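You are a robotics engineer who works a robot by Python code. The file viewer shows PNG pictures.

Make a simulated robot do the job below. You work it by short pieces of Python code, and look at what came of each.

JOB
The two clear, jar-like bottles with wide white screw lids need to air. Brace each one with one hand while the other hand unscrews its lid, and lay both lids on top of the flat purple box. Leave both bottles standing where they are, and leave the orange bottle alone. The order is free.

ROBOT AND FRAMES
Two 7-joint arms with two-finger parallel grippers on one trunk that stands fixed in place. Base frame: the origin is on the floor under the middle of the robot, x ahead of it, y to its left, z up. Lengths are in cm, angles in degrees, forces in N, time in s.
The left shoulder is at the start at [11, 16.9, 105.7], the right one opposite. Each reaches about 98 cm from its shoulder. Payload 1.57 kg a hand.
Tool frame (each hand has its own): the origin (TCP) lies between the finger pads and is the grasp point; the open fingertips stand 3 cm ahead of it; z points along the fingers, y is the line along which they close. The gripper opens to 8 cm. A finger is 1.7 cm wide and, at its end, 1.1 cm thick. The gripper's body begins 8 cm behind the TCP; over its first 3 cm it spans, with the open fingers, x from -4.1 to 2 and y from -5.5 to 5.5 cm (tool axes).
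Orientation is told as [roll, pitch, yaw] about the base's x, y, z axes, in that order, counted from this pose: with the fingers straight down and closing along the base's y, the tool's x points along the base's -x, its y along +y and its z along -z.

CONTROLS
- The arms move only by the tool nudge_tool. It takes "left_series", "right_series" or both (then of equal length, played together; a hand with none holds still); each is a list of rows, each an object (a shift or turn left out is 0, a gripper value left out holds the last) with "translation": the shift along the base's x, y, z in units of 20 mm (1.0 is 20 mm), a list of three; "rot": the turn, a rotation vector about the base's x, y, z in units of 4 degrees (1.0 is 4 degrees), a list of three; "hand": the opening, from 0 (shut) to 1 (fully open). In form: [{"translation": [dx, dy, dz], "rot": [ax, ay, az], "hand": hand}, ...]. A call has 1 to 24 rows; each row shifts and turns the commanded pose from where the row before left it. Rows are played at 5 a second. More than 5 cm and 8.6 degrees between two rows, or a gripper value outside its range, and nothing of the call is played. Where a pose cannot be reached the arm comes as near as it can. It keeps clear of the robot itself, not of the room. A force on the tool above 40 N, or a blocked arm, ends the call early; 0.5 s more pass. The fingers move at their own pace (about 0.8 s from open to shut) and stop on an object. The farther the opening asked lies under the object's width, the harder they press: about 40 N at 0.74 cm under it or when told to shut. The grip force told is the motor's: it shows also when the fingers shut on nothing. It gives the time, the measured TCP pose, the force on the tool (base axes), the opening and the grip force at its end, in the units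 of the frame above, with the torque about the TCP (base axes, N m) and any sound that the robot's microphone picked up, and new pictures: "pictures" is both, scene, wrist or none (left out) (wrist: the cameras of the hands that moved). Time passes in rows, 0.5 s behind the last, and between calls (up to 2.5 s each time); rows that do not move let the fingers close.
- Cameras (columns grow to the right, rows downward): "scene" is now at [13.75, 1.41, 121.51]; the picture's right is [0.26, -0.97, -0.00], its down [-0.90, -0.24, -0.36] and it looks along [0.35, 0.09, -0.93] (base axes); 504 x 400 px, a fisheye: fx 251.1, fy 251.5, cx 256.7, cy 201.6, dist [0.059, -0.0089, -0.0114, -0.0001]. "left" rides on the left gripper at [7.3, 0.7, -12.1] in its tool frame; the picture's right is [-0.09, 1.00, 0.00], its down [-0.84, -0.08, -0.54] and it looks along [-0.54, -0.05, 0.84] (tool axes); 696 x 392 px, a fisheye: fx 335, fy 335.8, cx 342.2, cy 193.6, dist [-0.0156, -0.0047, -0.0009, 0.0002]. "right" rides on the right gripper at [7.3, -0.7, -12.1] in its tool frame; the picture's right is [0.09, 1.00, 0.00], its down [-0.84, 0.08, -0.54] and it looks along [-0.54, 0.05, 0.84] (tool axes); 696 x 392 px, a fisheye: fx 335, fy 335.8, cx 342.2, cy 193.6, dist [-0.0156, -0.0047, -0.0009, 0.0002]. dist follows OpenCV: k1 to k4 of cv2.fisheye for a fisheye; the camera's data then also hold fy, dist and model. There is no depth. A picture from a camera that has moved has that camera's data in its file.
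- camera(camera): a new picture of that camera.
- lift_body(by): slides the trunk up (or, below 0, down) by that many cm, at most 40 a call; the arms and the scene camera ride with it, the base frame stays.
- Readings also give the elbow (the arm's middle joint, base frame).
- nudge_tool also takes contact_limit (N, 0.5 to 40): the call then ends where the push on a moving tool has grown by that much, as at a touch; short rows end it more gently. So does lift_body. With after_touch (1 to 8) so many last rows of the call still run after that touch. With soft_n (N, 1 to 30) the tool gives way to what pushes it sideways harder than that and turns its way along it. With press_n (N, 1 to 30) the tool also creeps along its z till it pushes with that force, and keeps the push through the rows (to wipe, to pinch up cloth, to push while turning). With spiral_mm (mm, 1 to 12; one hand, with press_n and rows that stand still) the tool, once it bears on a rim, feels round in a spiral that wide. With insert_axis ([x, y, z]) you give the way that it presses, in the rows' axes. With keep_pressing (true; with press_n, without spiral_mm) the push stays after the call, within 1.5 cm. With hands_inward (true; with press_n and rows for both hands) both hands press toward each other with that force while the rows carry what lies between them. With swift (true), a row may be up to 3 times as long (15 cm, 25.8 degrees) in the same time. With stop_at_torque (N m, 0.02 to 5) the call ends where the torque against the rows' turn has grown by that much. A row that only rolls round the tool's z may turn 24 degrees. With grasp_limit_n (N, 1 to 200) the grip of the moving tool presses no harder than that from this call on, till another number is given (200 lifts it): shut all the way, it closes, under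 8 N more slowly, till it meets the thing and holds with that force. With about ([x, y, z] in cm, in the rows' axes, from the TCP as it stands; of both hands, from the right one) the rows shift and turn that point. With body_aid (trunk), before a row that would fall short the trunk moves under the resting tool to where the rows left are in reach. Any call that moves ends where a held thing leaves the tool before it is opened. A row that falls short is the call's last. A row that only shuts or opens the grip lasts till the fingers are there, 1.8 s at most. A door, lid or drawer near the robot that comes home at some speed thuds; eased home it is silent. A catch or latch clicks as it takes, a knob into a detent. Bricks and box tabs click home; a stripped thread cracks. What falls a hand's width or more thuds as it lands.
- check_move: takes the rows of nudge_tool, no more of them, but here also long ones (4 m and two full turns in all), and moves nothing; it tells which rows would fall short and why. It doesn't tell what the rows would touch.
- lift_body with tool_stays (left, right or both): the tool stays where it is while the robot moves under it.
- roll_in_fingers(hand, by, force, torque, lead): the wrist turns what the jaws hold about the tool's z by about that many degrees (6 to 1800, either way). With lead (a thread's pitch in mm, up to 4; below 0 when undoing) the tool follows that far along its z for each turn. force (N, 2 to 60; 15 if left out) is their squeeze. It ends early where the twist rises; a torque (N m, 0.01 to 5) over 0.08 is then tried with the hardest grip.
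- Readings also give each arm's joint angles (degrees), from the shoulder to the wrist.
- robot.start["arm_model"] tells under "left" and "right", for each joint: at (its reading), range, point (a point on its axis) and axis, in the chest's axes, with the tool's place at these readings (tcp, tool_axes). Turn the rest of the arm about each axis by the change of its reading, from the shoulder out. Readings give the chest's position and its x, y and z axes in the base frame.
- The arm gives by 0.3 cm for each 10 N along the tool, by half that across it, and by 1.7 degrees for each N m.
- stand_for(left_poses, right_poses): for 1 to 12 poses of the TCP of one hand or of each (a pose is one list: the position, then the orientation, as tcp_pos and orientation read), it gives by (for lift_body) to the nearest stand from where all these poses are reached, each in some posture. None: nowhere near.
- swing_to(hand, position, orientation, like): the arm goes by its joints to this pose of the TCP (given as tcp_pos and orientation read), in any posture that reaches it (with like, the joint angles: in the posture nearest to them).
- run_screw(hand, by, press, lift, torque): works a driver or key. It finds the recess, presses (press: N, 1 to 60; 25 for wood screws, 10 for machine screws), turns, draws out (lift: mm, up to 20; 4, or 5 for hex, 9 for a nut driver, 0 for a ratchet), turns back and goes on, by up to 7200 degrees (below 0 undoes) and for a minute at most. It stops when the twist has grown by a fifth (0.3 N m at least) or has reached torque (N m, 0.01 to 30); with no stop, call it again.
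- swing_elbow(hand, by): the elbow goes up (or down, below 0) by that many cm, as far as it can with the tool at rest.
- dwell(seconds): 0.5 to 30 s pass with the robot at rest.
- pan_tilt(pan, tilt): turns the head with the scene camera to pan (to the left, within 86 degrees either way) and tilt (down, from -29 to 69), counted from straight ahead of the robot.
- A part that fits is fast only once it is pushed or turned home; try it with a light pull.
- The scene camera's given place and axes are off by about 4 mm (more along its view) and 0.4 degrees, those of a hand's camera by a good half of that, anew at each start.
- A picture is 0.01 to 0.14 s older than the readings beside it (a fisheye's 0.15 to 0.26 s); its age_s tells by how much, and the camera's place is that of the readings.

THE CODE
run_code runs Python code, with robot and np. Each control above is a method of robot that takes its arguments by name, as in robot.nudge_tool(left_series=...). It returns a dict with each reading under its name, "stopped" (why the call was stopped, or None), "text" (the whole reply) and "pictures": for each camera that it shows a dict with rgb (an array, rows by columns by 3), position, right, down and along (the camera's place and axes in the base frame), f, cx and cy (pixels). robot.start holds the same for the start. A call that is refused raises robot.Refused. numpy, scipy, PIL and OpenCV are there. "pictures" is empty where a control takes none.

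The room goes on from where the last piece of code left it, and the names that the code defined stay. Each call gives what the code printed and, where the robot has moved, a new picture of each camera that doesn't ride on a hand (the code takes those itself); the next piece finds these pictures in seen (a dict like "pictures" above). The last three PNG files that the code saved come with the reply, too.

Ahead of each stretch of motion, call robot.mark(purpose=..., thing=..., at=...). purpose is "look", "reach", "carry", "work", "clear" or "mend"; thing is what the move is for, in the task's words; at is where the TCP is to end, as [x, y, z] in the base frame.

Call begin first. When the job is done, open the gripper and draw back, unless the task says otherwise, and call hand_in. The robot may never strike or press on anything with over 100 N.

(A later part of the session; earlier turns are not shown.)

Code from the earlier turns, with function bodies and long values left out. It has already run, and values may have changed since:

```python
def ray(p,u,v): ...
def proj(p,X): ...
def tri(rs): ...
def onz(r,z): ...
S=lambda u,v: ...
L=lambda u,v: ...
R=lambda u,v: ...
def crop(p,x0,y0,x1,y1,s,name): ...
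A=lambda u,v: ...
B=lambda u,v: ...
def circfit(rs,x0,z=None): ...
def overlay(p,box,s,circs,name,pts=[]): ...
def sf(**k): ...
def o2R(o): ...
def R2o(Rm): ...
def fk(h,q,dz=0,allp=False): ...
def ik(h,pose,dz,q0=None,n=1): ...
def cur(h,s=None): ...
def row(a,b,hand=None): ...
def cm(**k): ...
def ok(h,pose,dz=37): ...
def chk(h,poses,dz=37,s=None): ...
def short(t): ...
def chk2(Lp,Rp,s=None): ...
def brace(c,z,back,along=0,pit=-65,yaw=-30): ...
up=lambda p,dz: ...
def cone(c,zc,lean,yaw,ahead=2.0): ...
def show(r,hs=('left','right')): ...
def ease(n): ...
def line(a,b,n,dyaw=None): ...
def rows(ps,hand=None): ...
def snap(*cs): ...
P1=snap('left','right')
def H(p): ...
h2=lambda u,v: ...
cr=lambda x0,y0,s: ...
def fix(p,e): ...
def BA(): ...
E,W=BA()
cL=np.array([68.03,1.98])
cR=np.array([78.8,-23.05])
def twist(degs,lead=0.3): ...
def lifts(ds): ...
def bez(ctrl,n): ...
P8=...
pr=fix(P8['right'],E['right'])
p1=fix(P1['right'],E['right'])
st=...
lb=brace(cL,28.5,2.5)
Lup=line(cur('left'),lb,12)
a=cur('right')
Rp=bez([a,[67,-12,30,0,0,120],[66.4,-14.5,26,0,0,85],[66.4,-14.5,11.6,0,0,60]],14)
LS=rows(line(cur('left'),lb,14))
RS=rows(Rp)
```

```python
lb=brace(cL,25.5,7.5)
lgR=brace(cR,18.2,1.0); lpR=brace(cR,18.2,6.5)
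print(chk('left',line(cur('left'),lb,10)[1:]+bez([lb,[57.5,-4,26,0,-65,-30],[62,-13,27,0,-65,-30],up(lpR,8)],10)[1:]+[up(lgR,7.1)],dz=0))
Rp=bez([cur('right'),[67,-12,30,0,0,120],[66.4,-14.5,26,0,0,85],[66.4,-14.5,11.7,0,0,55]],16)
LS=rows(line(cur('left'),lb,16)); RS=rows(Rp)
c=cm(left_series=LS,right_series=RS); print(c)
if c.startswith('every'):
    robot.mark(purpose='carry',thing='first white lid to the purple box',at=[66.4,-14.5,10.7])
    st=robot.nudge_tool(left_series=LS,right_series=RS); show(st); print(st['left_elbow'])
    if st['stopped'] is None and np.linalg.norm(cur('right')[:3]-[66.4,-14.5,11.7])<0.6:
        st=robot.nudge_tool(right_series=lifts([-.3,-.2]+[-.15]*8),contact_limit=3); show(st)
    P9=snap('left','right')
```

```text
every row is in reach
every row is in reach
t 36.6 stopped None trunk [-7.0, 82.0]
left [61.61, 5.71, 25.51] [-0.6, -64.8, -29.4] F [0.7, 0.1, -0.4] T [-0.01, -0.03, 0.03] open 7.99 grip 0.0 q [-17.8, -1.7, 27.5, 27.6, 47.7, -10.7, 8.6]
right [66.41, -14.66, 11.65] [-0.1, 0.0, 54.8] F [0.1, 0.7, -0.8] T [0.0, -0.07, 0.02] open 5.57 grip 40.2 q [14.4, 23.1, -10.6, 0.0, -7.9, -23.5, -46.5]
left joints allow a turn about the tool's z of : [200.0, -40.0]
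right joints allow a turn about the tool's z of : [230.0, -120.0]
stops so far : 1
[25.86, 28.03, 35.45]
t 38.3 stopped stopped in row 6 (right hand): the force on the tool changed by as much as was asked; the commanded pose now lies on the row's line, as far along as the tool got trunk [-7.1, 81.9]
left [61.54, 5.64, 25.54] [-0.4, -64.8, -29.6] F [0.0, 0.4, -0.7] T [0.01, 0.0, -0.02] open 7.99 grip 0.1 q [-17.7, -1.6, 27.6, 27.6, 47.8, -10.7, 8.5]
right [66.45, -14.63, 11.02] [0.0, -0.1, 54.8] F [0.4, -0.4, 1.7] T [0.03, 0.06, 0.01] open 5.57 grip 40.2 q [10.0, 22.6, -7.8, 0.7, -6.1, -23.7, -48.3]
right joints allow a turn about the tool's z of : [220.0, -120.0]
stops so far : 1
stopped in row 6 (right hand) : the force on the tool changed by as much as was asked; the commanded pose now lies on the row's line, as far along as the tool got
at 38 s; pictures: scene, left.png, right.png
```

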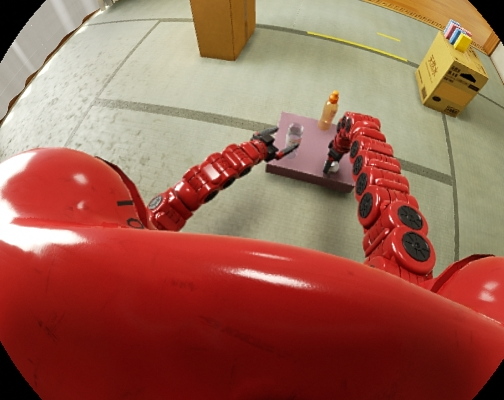

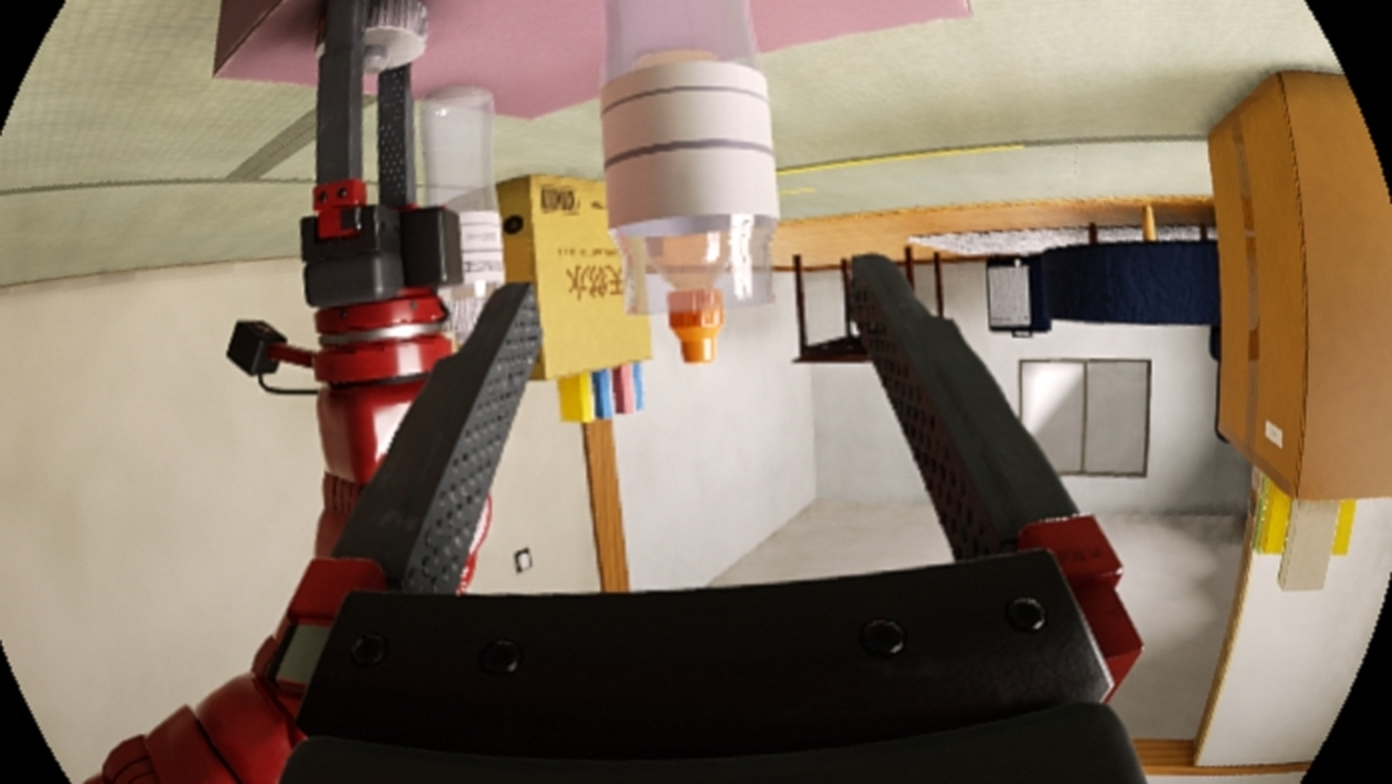

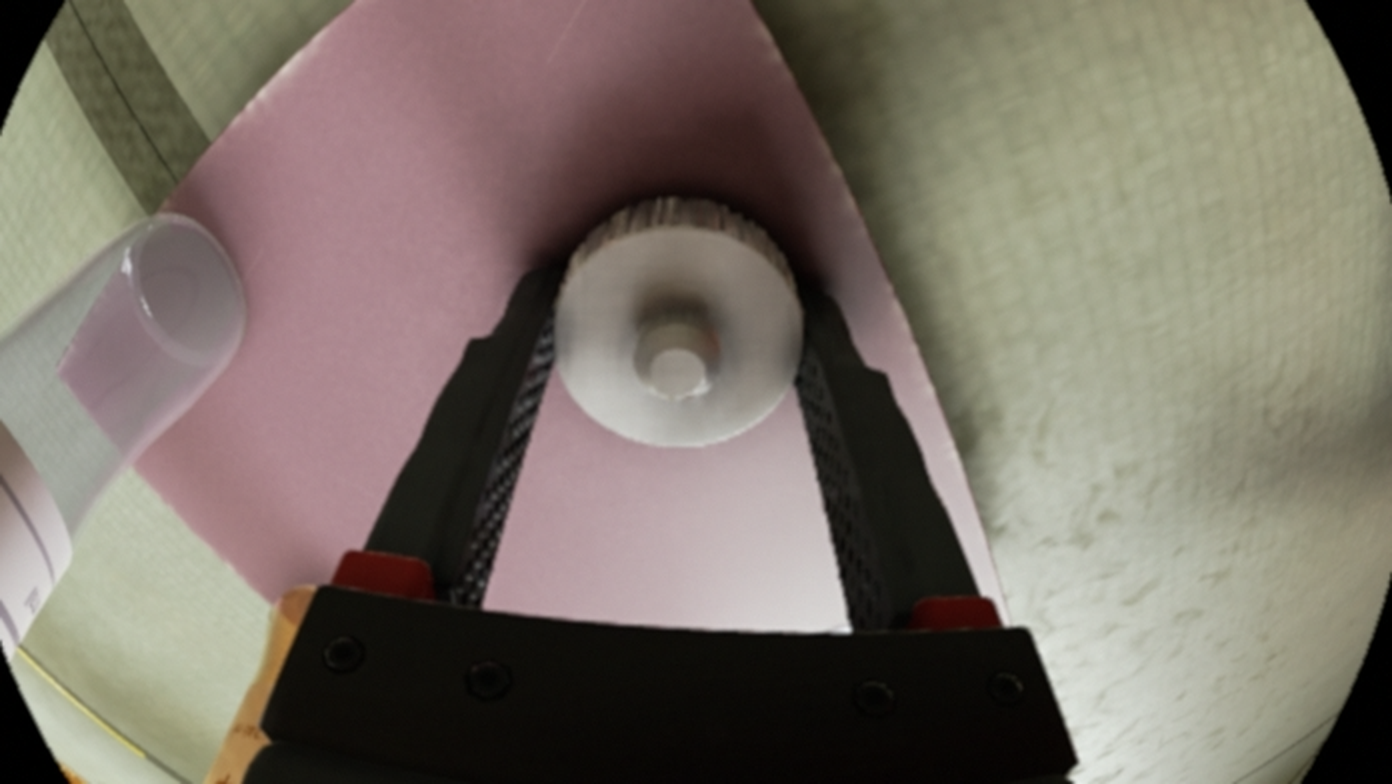

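```python
from scipy.spatial import cKDTree
def boxpts(x,y,z,st_=.8):
    g=[np.linspace(a,b,max(2,int((b-a)/st_)+1)) for a,b in (x,y,z)]
    return np.stack(np.meshgrid(*g),-1).reshape(-1,3)
def handpts(p,op=8):
    o=op/2
    Q=np.vstack([boxpts((-.85,.85),(o,o+1.3),(-8,3)),boxpts((-.85,.85),(-o-1.3,-o),(-8,3)),boxpts((-4.1,2),(-5.5,5.5),(-11,-8)),boxpts((-3.8,3.8),(-4,4),(-24,-11),1.3),boxpts((4,9.5),(-2.5,2.5),(-15,-11))])
    return p[:3]+Q@o2R(p[3:]).T
OB={'L':(68.1,2,2.85,24.6),'R':(78.8,-23.05,2.85,25.0),'O':(86,-9.3,3,28.3),'lid':(66.45,-14.6,2.85,11.2)}
def clear(ps,op=8):
    out={}
    for n,(x,y,r,h) in OB.items():
        out[n]=round(float(min(np.hypot(np.maximum(np.hypot(Q[:,0]-x,Q[:,1]-y)-r,0),np.maximum(Q[:,2]-h,0)).min() for Q in (handpts(np.array(p),op) for p in ps))),1)
    return out
def mutual(Lp,Rp,ol=8,orr=7): return [round(float(cKDTree(handpts(a,ol)).query(handpts(b,orr))[0].min()),1) for a,b in zip(Lp,Rp)]
rpR=cone(cR,27,24,-52)
a=cur('right')
Rp=bez([a,[66.4,-14.8,24,0,-4,25],[67.5,-20,37,0,-16,-15],up(rpR,7.1)],18)
Rp=[a]*3+Rp+[Rp[-1]]*3
b=cur('left')
Lp=bez([b,[55.5,-4.5,26,0,-65,-30],[62,-13.4,26.5,0,-65,-30],up(lpR,8)],17)
Lp=[b]*7+Lp
print(clear(Lp),clear(Rp,7),mutual(Lp,Rp))
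LS=rows(Lp);RS=rows(Rp,0.9)
print(len(LS),len(RS),max(np.linalg.norm(r['rot'])*4 for r in RS),max(np.linalg.norm(r['translation'])*2 for r in RS+LS)); print(cm(left_series=LS,right_series=RS))
print(mutual([lgR]*6,[cone(cR,23.9,24,y) for y in (-52,-40,-30,-15,10,42)],5.6,7))
```

```text
{'L': 1.0, 'R': 2.5, 'O': 7.6, 'lid': 11.4} {'L': 7.7, 'R': 5.6, 'O': 9.3, 'lid': 0.6} [8.7, 8.7, 8.7, 8.7, 8.5, 8.3, 8.7, 9.3, 10.4, 10.5, 9.6, 9.1, 9.4, 9.8, 10.6, 10.8, 10.9, 10.9, 10.6, 10.2, 9.6, 8.8, 7.7, 7.2, 7.0]
24 24 7.678649607008187 2.4777363249107855
every row is in reach
[2.7, 3.1, 3.1, 3.0, 2.2, 1.5]
at 38 s; pictures: scene
```

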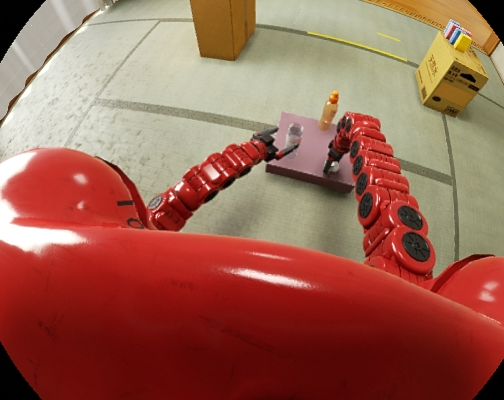

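```python
Lp=[b]*7+bez([b,[53,-2.5,26.5,0,-65,-30],[61,-13.4,27,0,-65,-30],up(lpR,8)],17)
print(clear(Lp),min(mutual(Lp,Rp)))
LS=rows(Lp); c=cm(left_series=LS,right_series=RS); print(c)
if c.startswith('every'):
    robot.mark(purpose='clear',thing='first white lid',at=cur('right')[:3].tolist())
    st=robot.nudge_tool(right_series=[{'hand':0.9}]); show(st,['right'])
    if st['stopped'] is None and st['right_opening']>6.8:
        robot.mark(purpose='reach',thing='far clear bottle and its white lid',at=rpR[:3].tolist())
        st=robot.nudge_tool(left_series=LS[3:],right_series=RS[3:]); show(st); print(st['left_elbow'],st['right_elbow'])
    P10=snap('left','right')
```

```text
{'L': 2.1, 'R': 2.5, 'O': 7.6, 'lid': 11.4} 7.0
every row is in reach
t 38.9 stopped None trunk [-7.1, 81.9]
right [66.44, -14.66, 11.03] [0.0, 0.0, 54.8] F [-0.1, 0.9, 3.4] T [0.03, 0.08, -0.02] open 7.17 grip 0.1 q [9.8, 22.6, -7.6, 0.6, -6.0, -23.7, -48.4]
left_mean force : [-0.08, 0.04, 0.15]
right_mean force : [0.43, -0.37, 2.19]
right joints allow a turn about the tool's z of : [220.0, -120.0]
stops so far : 1
t 43.8 stopped None trunk [-7.1, 81.9]
left [73.22, -19.77, 26.22] [-0.3, -64.7, -29.8] F [0.0, 0.9, -0.4] T [-0.03, -0.01, 0.03] open 7.99 grip 0.1 q [-41.7, 12.8, 7.7, 13.8, 6.8, -9.9, 5.8]
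right [78.31, -22.41, 36.03] [-0.3, -23.5, -51.9] F [0.0, -0.1, 0.3] T [-0.01, -0.01, 0.0] open 7.17 grip 0.1 q [12.9, 29.3, -11.3, 2.9, -21.6, -29.4, 60.2]
left joints allow a turn about the tool's z of : [180.0, -170.0]
right joints allow a turn about the tool's z of : [120.0, -230.0]
stops so far : 1
[36.95, 2.02, 36.96] [52.75, -16.2, 59.77]
at 44 s; pictures: scene, left.png, right.png
```

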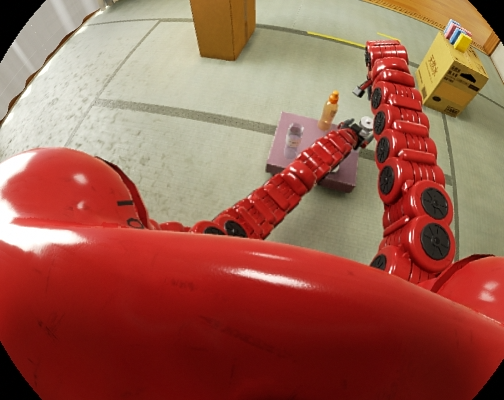

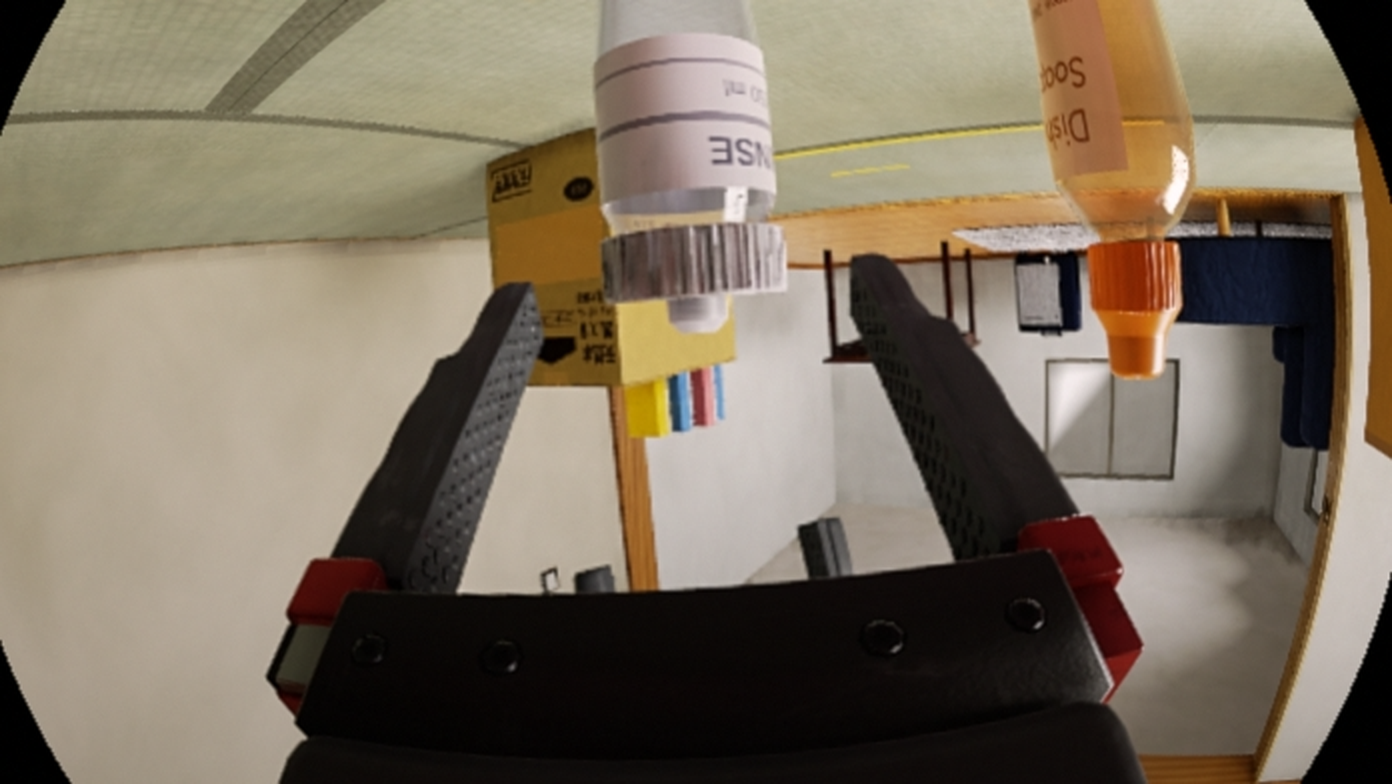

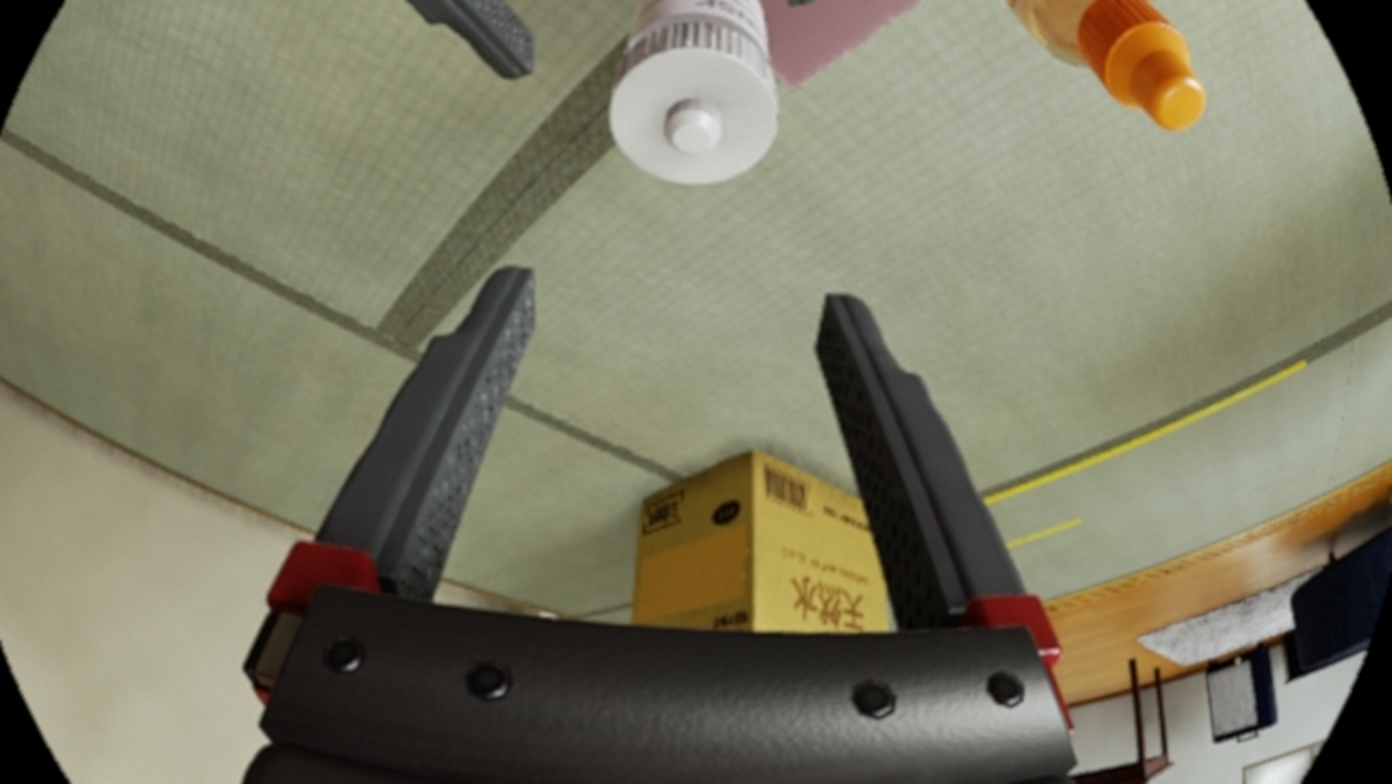

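```python
pl=fix(P10['left'],E['left']); pr=fix(P10['right'],E['right'])
print(tri([H(pl)(696,297),H(pr)(694,119)]),tri([H(pl)(699,331),H(pr)(693,137)]))
st=robot.lift_body(by=st['trunk travel left (down, up)'][0]); show(st); print(st['left_elbow'])
P11=snap('left','right')
crop(P11['right'],260,40,440,180,7,'a.png')
```

```text
(array([ 79.2 , -23.3 ,  24.89]), [0.07, 0.07]) (array([ 79.21, -23.3 ,  25.96]), [0.07, 0.07])
t 45.0 stopped the arm was blocked (arm near the robot's body); the commanded pose is now the measured one trunk [-4.1, 84.9]
left [73.1, -19.62, 22.88] [-0.2, -64.8, -29.8] F [-0.9, 0.0, 0.2] T [0.02, -0.05, -0.03] open 7.99 grip 0.1 q [-53.2, 12.6, 15.6, 12.8, 16.1, -9.5, 8.9]
right [78.18, -22.47, 32.71] [-0.3, -23.7, -51.8] F [-0.3, 0.3, 0.2] T [-0.01, 0.01, 0.0] open 7.17 grip 0.1 q [14.3, 29.8, -12.3, 2.5, -21.2, -29.4, 60.7]
left hand out of reach, approached as far as the arm can : row 1 (row 1: the arm would meet the robot's body; short by 1.3 cm and 0.0 degrees)
stops so far : 2
[37.22, 2.42, 34.11]
at 45 s; pictures: scene, left.png, right.png, a.png
```

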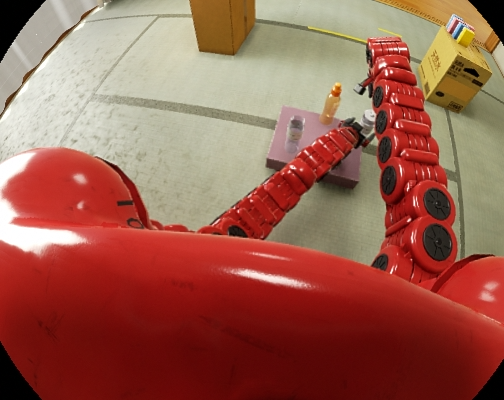

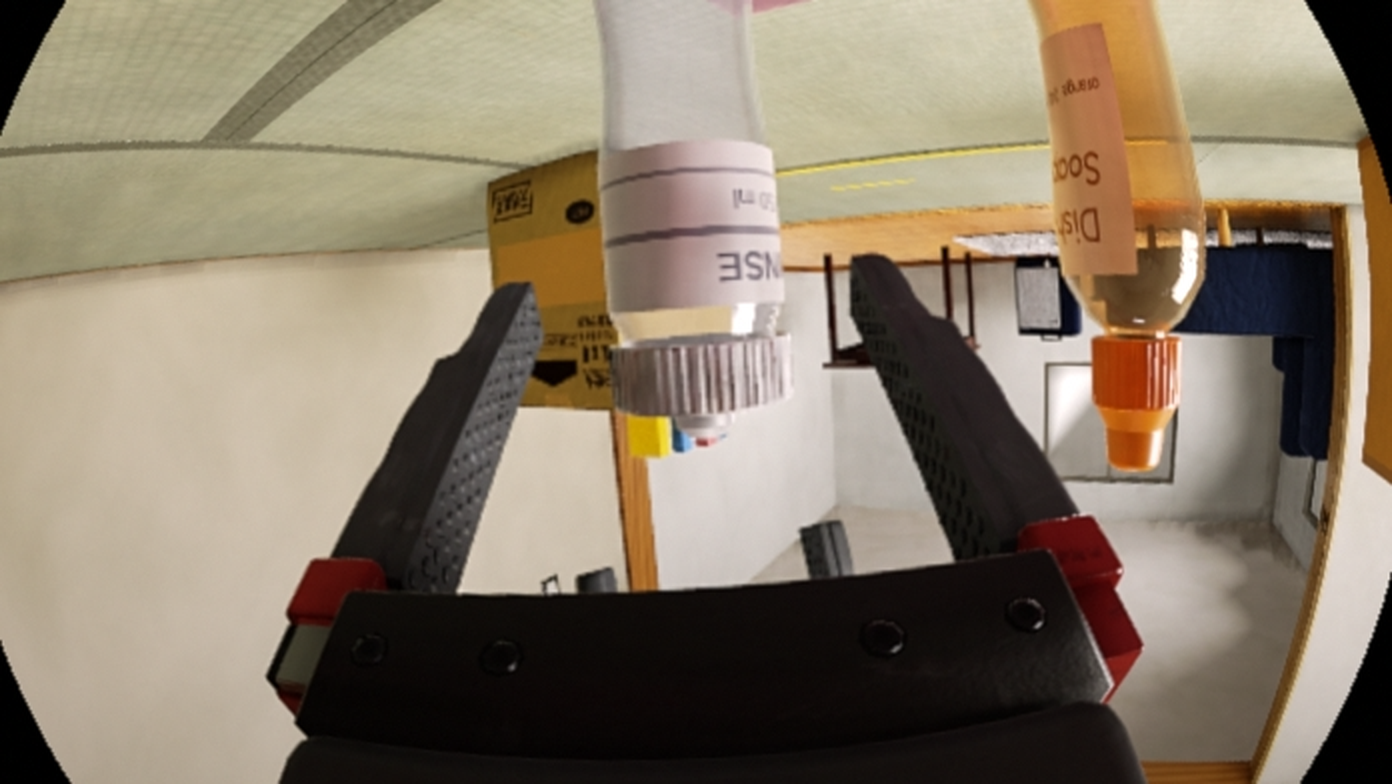

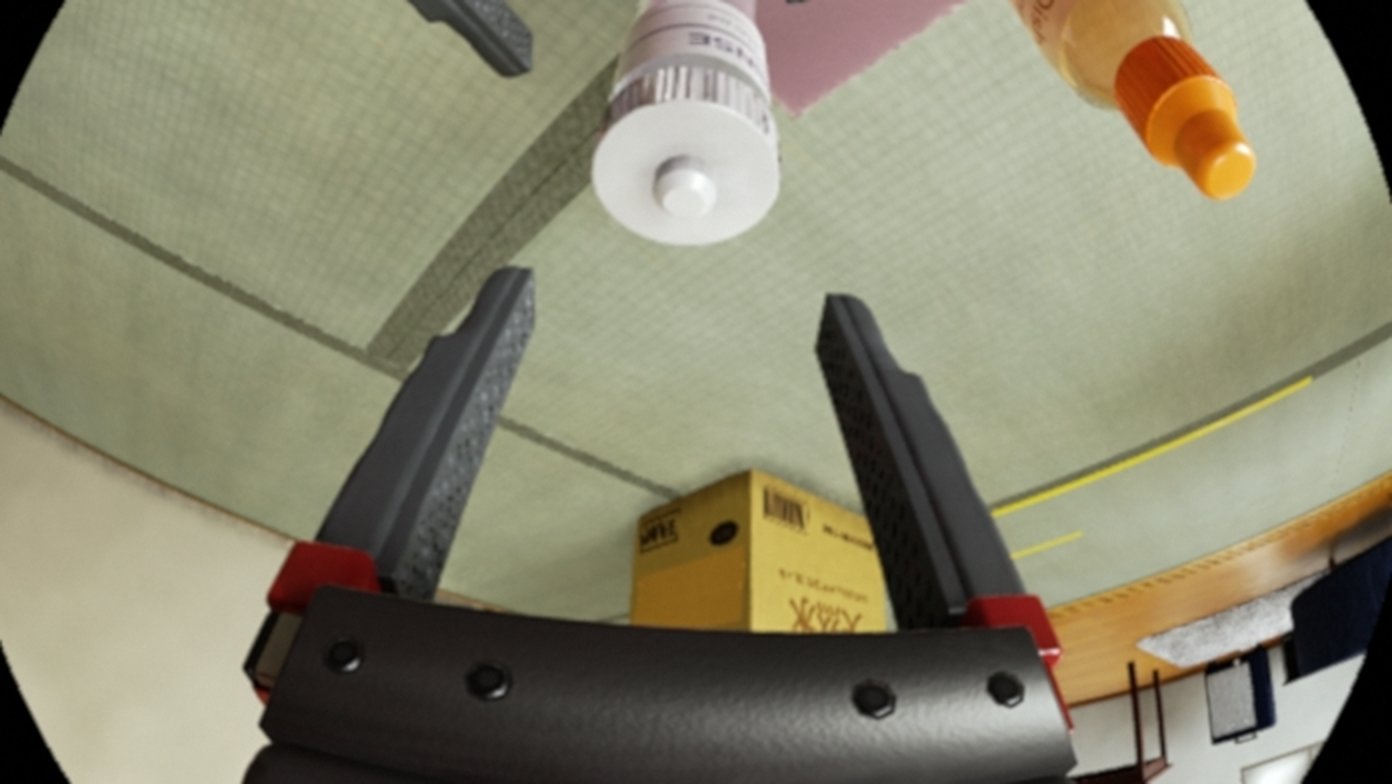

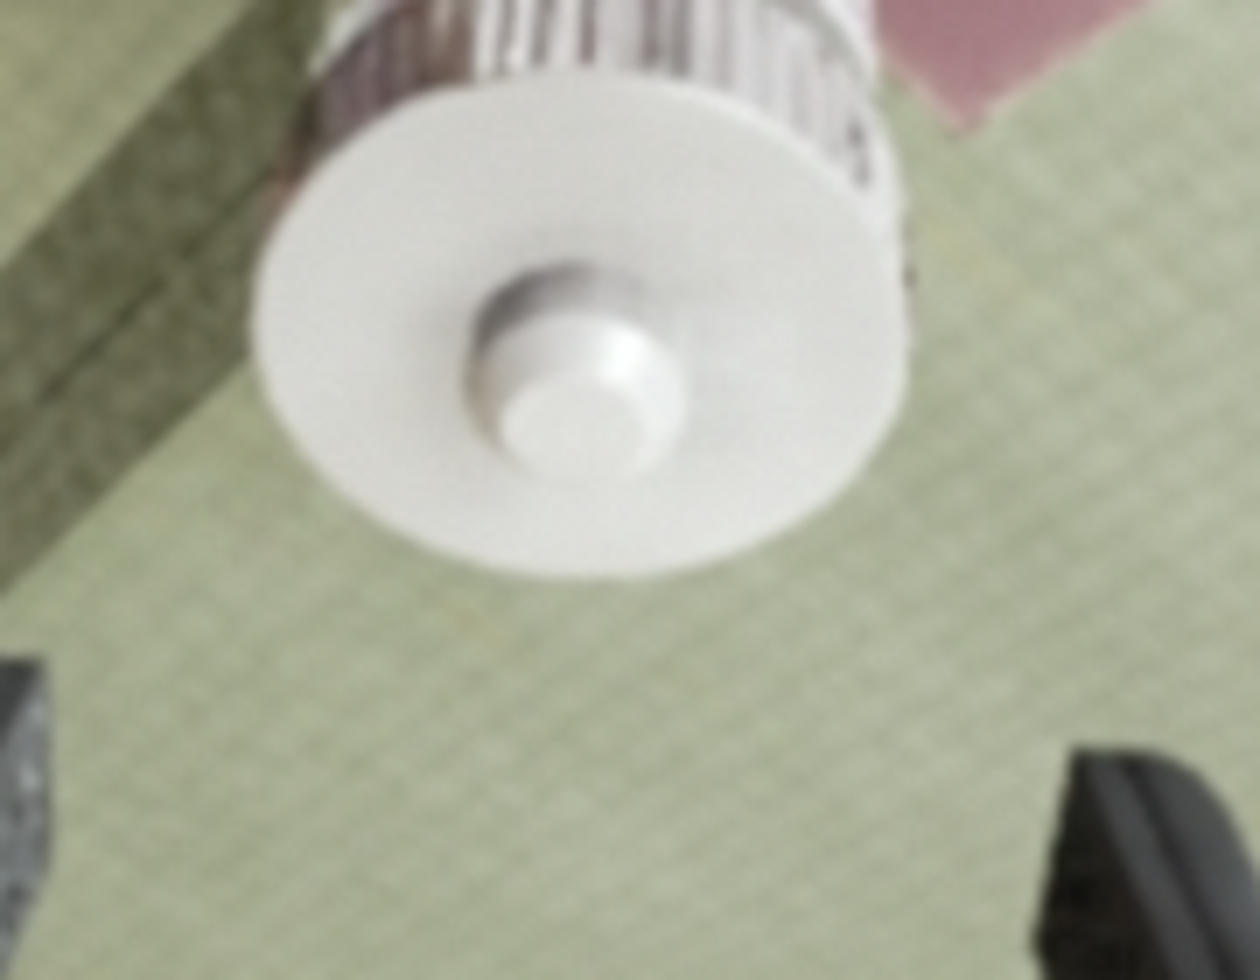

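```python
c11=cr(260,40,7); pr=fix(P11['right'],E['right']); pl=fix(P11['left'],E['left'])
rim=[ray(pr,*c11(*p)) for p in [(251,320),(290,435),(410,538),(580,580),(740,550),(850,470),(908,340),(580,70),(430,97),(320,175),(760,115),(860,205)]]
for z in (24.7,24.9): print(circfit(rim,[79,-23,24,2.8],z))
print(tri([H(pl)(705,437),ray(pr,*c11(574,428))]), tri([H(pl)(704,405),ray(pr,*c11(580,337))]))
cR=np.array([79.15,-23.3])
for z,back in [(22.5,1.0),(22.5,1.3),(22.5,1.6),(21,1.3),(21,1.8),(20,1.8),(19,1.8),(18.5,2)]:
    print(z,back,chk('left',line(cur('left'),brace(cR,z,back),4)[1:],dz=0))
print(sf(left_poses=[brace(cR,18.5,1.3).tolist()]))
cs=[(*cR,24.85,2.8),(*cR,22.95,2.8),(*cR,21.9,2.8),(*cR,17,2.8)]
overlay(pl,(280,50,420,230),6,cs,'a.png')
```

```text
(array([ 78.92, -23.29,  24.  ,   2.82]), np.float64(0.024))
(array([ 78.82, -23.17,  24.17,   2.79]), np.float64(0.024))
(array([ 78.8 , -23.17,  26.01]), [0.02, 0.02]) (array([ 78.71, -23.07,  24.96]), [0.02, 0.02])
22.5 1.0 every row is in reach
22.5 1.3 every row is in reach
22.5 1.6 every row is in reach
21 1.3 every row is in reach
21 1.8 every row is in reach
20 1.8 every row is in reach
19 1.8 left hand would fall short: row 4 (row 4: short by 0.5 cm and 0.0 degrees; no clear posture reaches the last pose from here)
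18.5 2 left hand would fall short: row 4 (row 4: short by 0.6 cm and 0.0 degrees; no clear posture reaches the last pose from here)
by: None
at 45 s; pictures: scene, a.png
```

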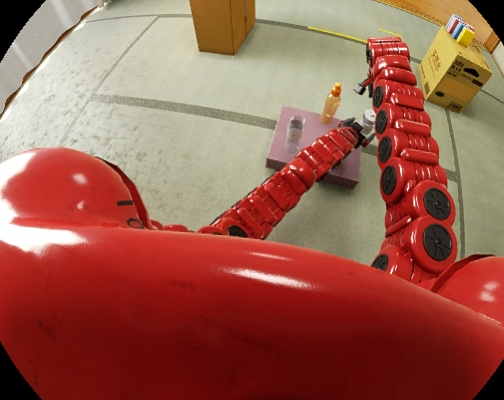

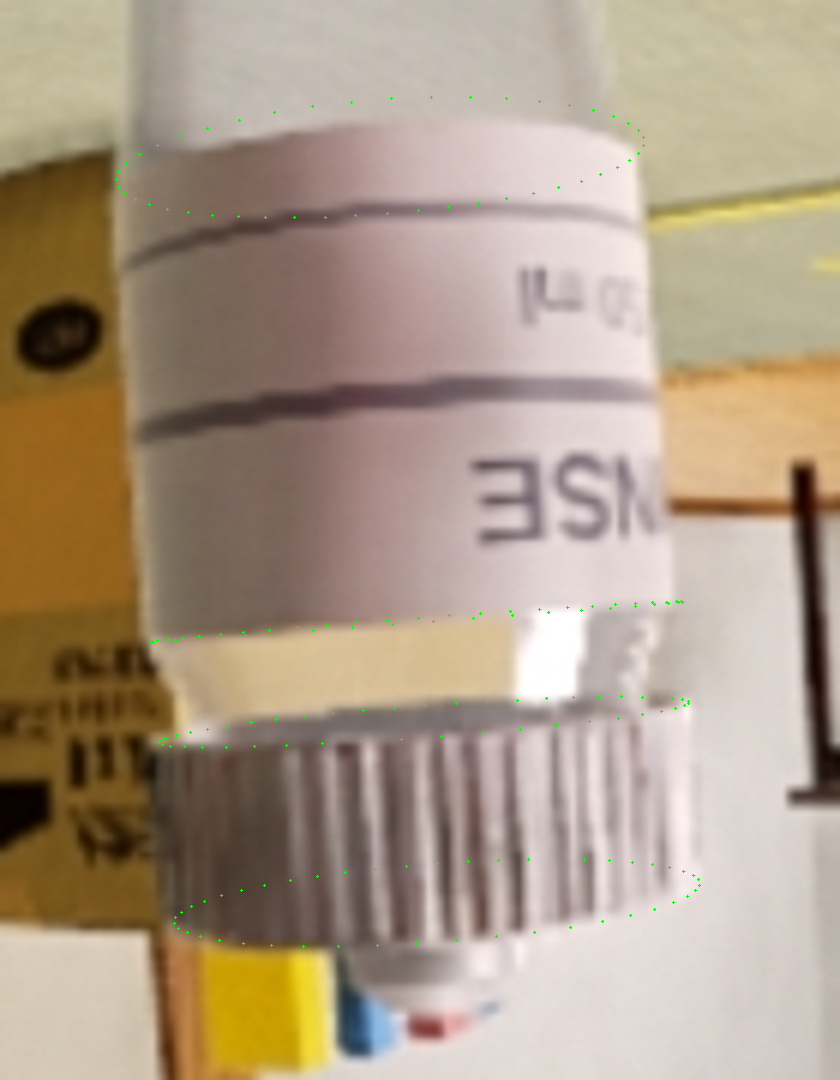

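```python
cR=np.array([78.85,-23.17]); OB['R']=(*cR,2.85,24.9)
t=brace(cR,22.5,1.2); Lp=line(cur('left'),t,6)
print(clear(Lp),mutual(Lp,[cur('right')]*7))
robot.mark(purpose='reach',thing='far clear bottle',at=brace(cR,18.4,1.2)[:3].tolist())
st=robot.nudge_tool(left_series=rows(Lp)); show(st); print(st['left_elbow'])
if st['stopped'] is None and np.linalg.norm(cur('left')[:3]-t[:3])<0.5:
    st=robot.lift_body(by=st['trunk travel left (down, up)'][0],contact_limit=5); show(st); print(st['left_elbow'])
P12=snap('left','right')
```

```text
{'L': 8.8, 'R': 1.1, 'O': 7.2, 'lid': 7.3} [7.2, 7.0, 6.6, 6.2, 5.5, 4.4, 4.1]
t 46.8 stopped None trunk [-3.2, 85.8]
left [77.92, -22.66, 22.58] [-0.2, -64.8, -29.7] F [0.0, 0.5, -0.4] T [-0.01, -0.03, -0.02] open 7.99 grip 0.1 q [-42.5, 20.1, 7.3, 3.6, 17.7, -3.6, -10.9]
right [78.26, -22.44, 32.77] [-0.4, -23.6, -51.9] F [0.0, 0.7, 0.1] T [-0.01, 0.04, -0.04] open 7.17 grip 0.0 q [14.5, 29.8, -12.5, 2.7, -21.3, -29.6, 60.7]
left joints allow a turn about the tool's z of : [330.0, -330.0]
the left upper arm leant on something, up to 20 N : 
stops so far : 2
[41.77, -2.65, 38.76]
t 49.4 stopped None trunk [0.0, 89.0]
left [77.98, -22.84, 19.46] [-0.2, -64.8, -29.7] F [0.0, 0.2, 0.0] T [0.02, -0.01, -0.02] open 7.99 grip 0.1 q [-42.0, 20.2, 7.0, 3.3, 17.6, -3.3, -11.2]
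right [78.1, -22.46, 29.55] [-0.4, -23.6, -51.9] F [0.1, 0.2, -0.5] T [0.0, 0.01, -0.03] open 7.17 grip 0.1 q [14.3, 29.7, -12.3, 2.6, -21.3, -29.5, 60.7]
stops so far : 2
[42.04, -2.51, 35.67]
at 49 s; pictures: scene, left.png, right.png
```

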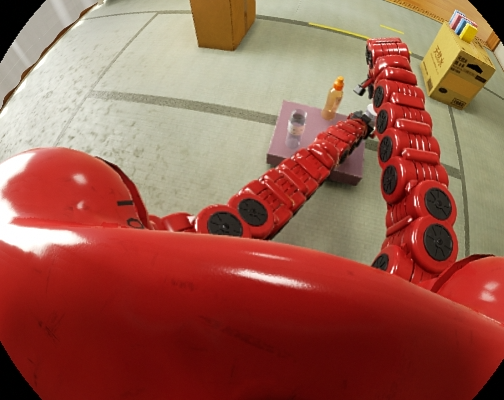

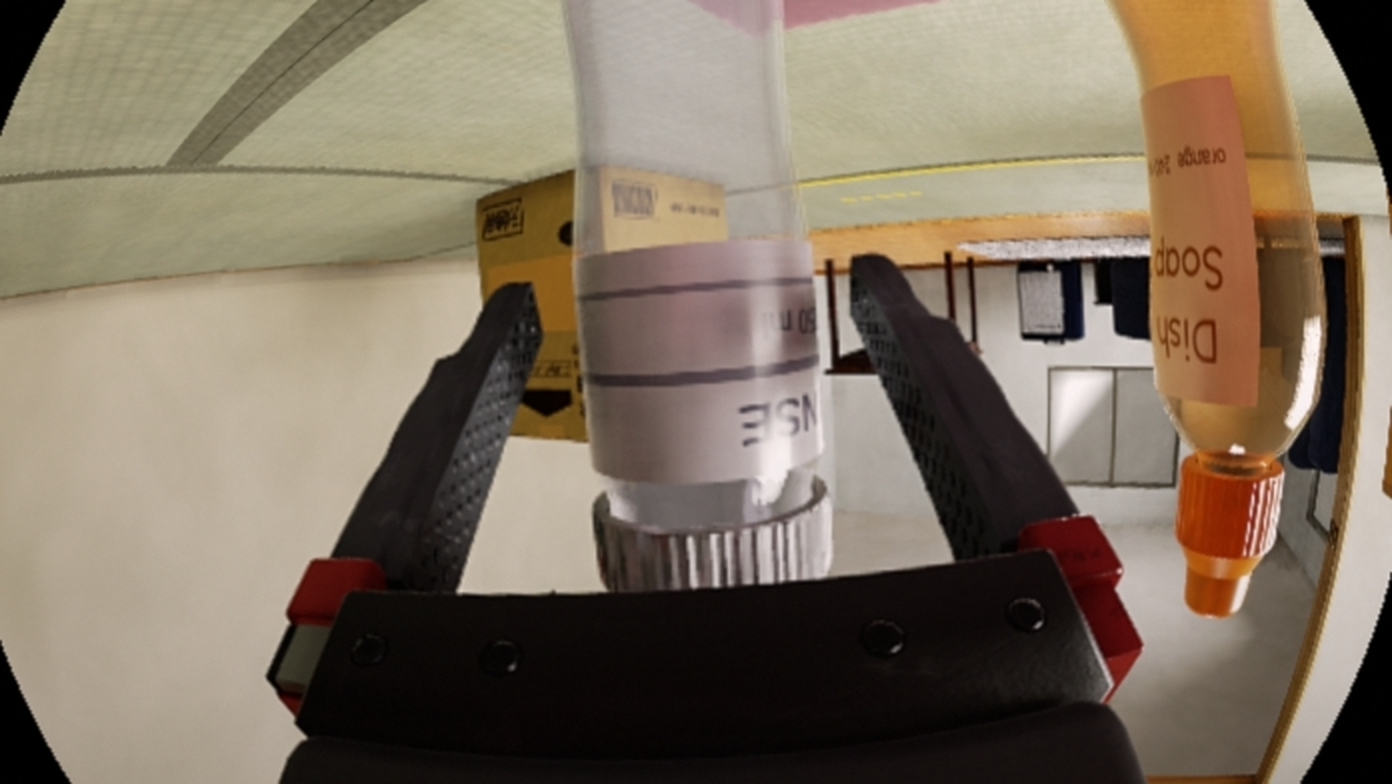

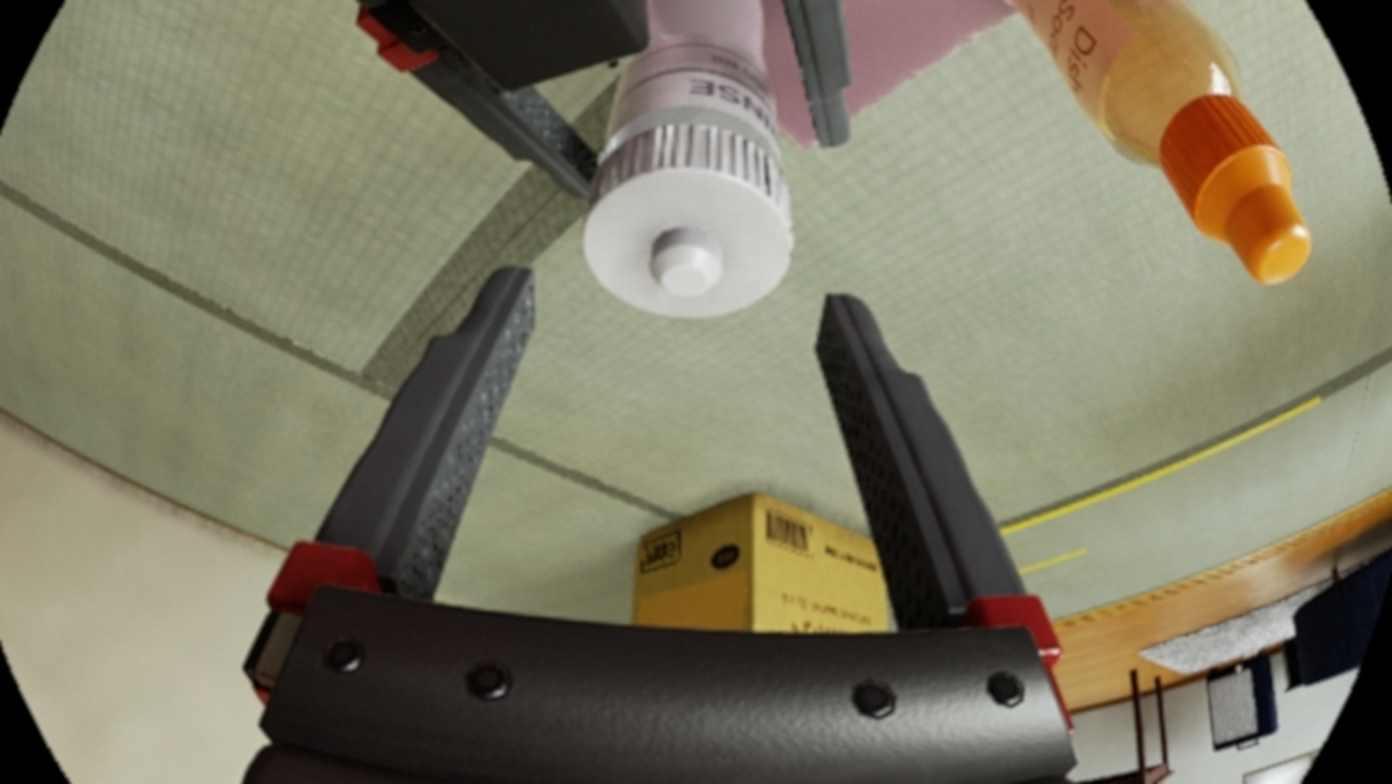

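```python
pr=fix(P12['right'],E['right']); pl=fix(P12['left'],E['left'])
rim=[H(pr)(*p) for p in [(584,240),(600,281),(640,309),(690,318),(745,306),(780,277),(793,240),(690,168),(630,180),(750,184)]]
print(circfit(rim,[79,-23,24,2.8],24.85), onz(H(pr)(686,279),26.0))
for u1,v1,u2,v2 in [(586,380,819,366),(596,540,833,522)]:
    o,d1=H(pl)(u1,v1);_,d2=H(pl)(u2,v2); d1=d1[:2]/np.linalg.norm(d1[:2]);d2=d2[:2]/np.linalg.norm(d2[:2]); m=(d1+d2)/np.linalg.norm(d1+d2)
    print(o[:2]+m*2.82/np.sin(np.arccos(d1@d2)/2))
ys=(-55,-40,-25,-10,10,30,45)
for z,back in [(19.4,1.0),(18.8,1.3),(18.4,1.5)]:
    g=brace(cR,z,back); Rp=[cone(cR,24,24,y) for y in ys]
    print(z,back,mutual([g]*7,Rp,5.6,6.8),chk2([g]*7,Rp))
```

```text
(array([ 78.94, -22.99,  24.01,   2.74]), np.float64(0.032)) [ 78.86 -22.87  26.  ]
[ 79.79600401 -23.7392054 ]
[ 78.93308232 -23.20223379]
19.4 1.0 [1.6, 2.1, 2.1, 1.8, 1.4, 1.1, 1.5] every row is in reach
18.8 1.3 [2.3, 2.7, 2.8, 2.5, 2.0, 1.7, 1.8] every row is in reach
18.4 1.5 [2.8, 3.2, 3.2, 2.9, 2.4, 2.1, 2.1] every row is in reach
at 49 s; pictures: scene
```

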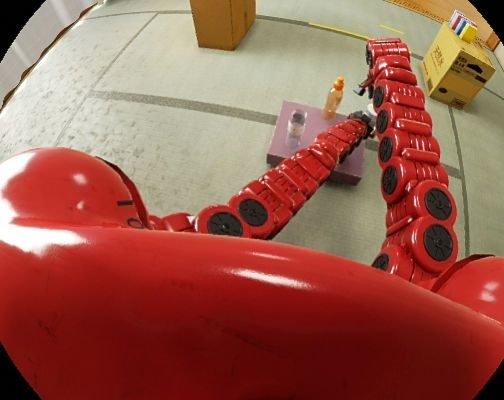

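```python
cR=np.array([78.88,-23.12])
d=np.array([.866,-.5,0]); nrm=np.array([.5,.866,0])
sh=-0.35*d+0.1*nrm+[0,0,-0.75]
LS=[{'translation':(sh*f/2).tolist(),'hand':h} for f,h in [(.3,.9),(.45,.9),(.25,.9),(0,0),(0,0),(0,0),(0,0)]]
rg=cone(cR,24.0,24,-54)
RS=rows(line(cur('right'),rg,7),0.86)
c=cm(left_series=LS,right_series=RS); print(c)
robot.mark(purpose='reach',thing='far clear bottle and its white lid',at=rg[:3].tolist())
if c.startswith('every'):
    st=robot.nudge_tool(left_series=LS,right_series=RS); show(st); print(rg)
P13=snap('left','right')
crop(P13['right'],250,110,430,250,7,'a.png')
```

```text
every row is in reach
t 51.3 stopped None trunk [0.0, 89.0]
left [77.75, -22.34, 18.76] [-0.3, -65.0, -29.7] F [1.1, -0.3, 5.3] T [-0.08, -0.03, -0.01] open 5.34 grip 40.0 q [-41.9, 19.7, 6.9, 3.7, 17.7, -3.3, -11.0]
right [78.59, -22.46, 25.97] [0.1, -24.1, -53.8] F [0.0, -0.5, -0.4] T [0.0, 0.0, 0.0] open 6.87 grip 0.0 q [5.7, 29.4, -6.5, 1.1, -21.5, -26.9, 62.3]
left joints allow a turn about the tool's z of : [330.0, -330.0]
right joints allow a turn about the tool's z of : [110.0, -230.0]
stops so far : 2
[ 78.4018524  -22.46188629  25.82709092   0.         -24.
 -54.        ]
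at 51 s; pictures: scene, left.png, right.png, a.png
```

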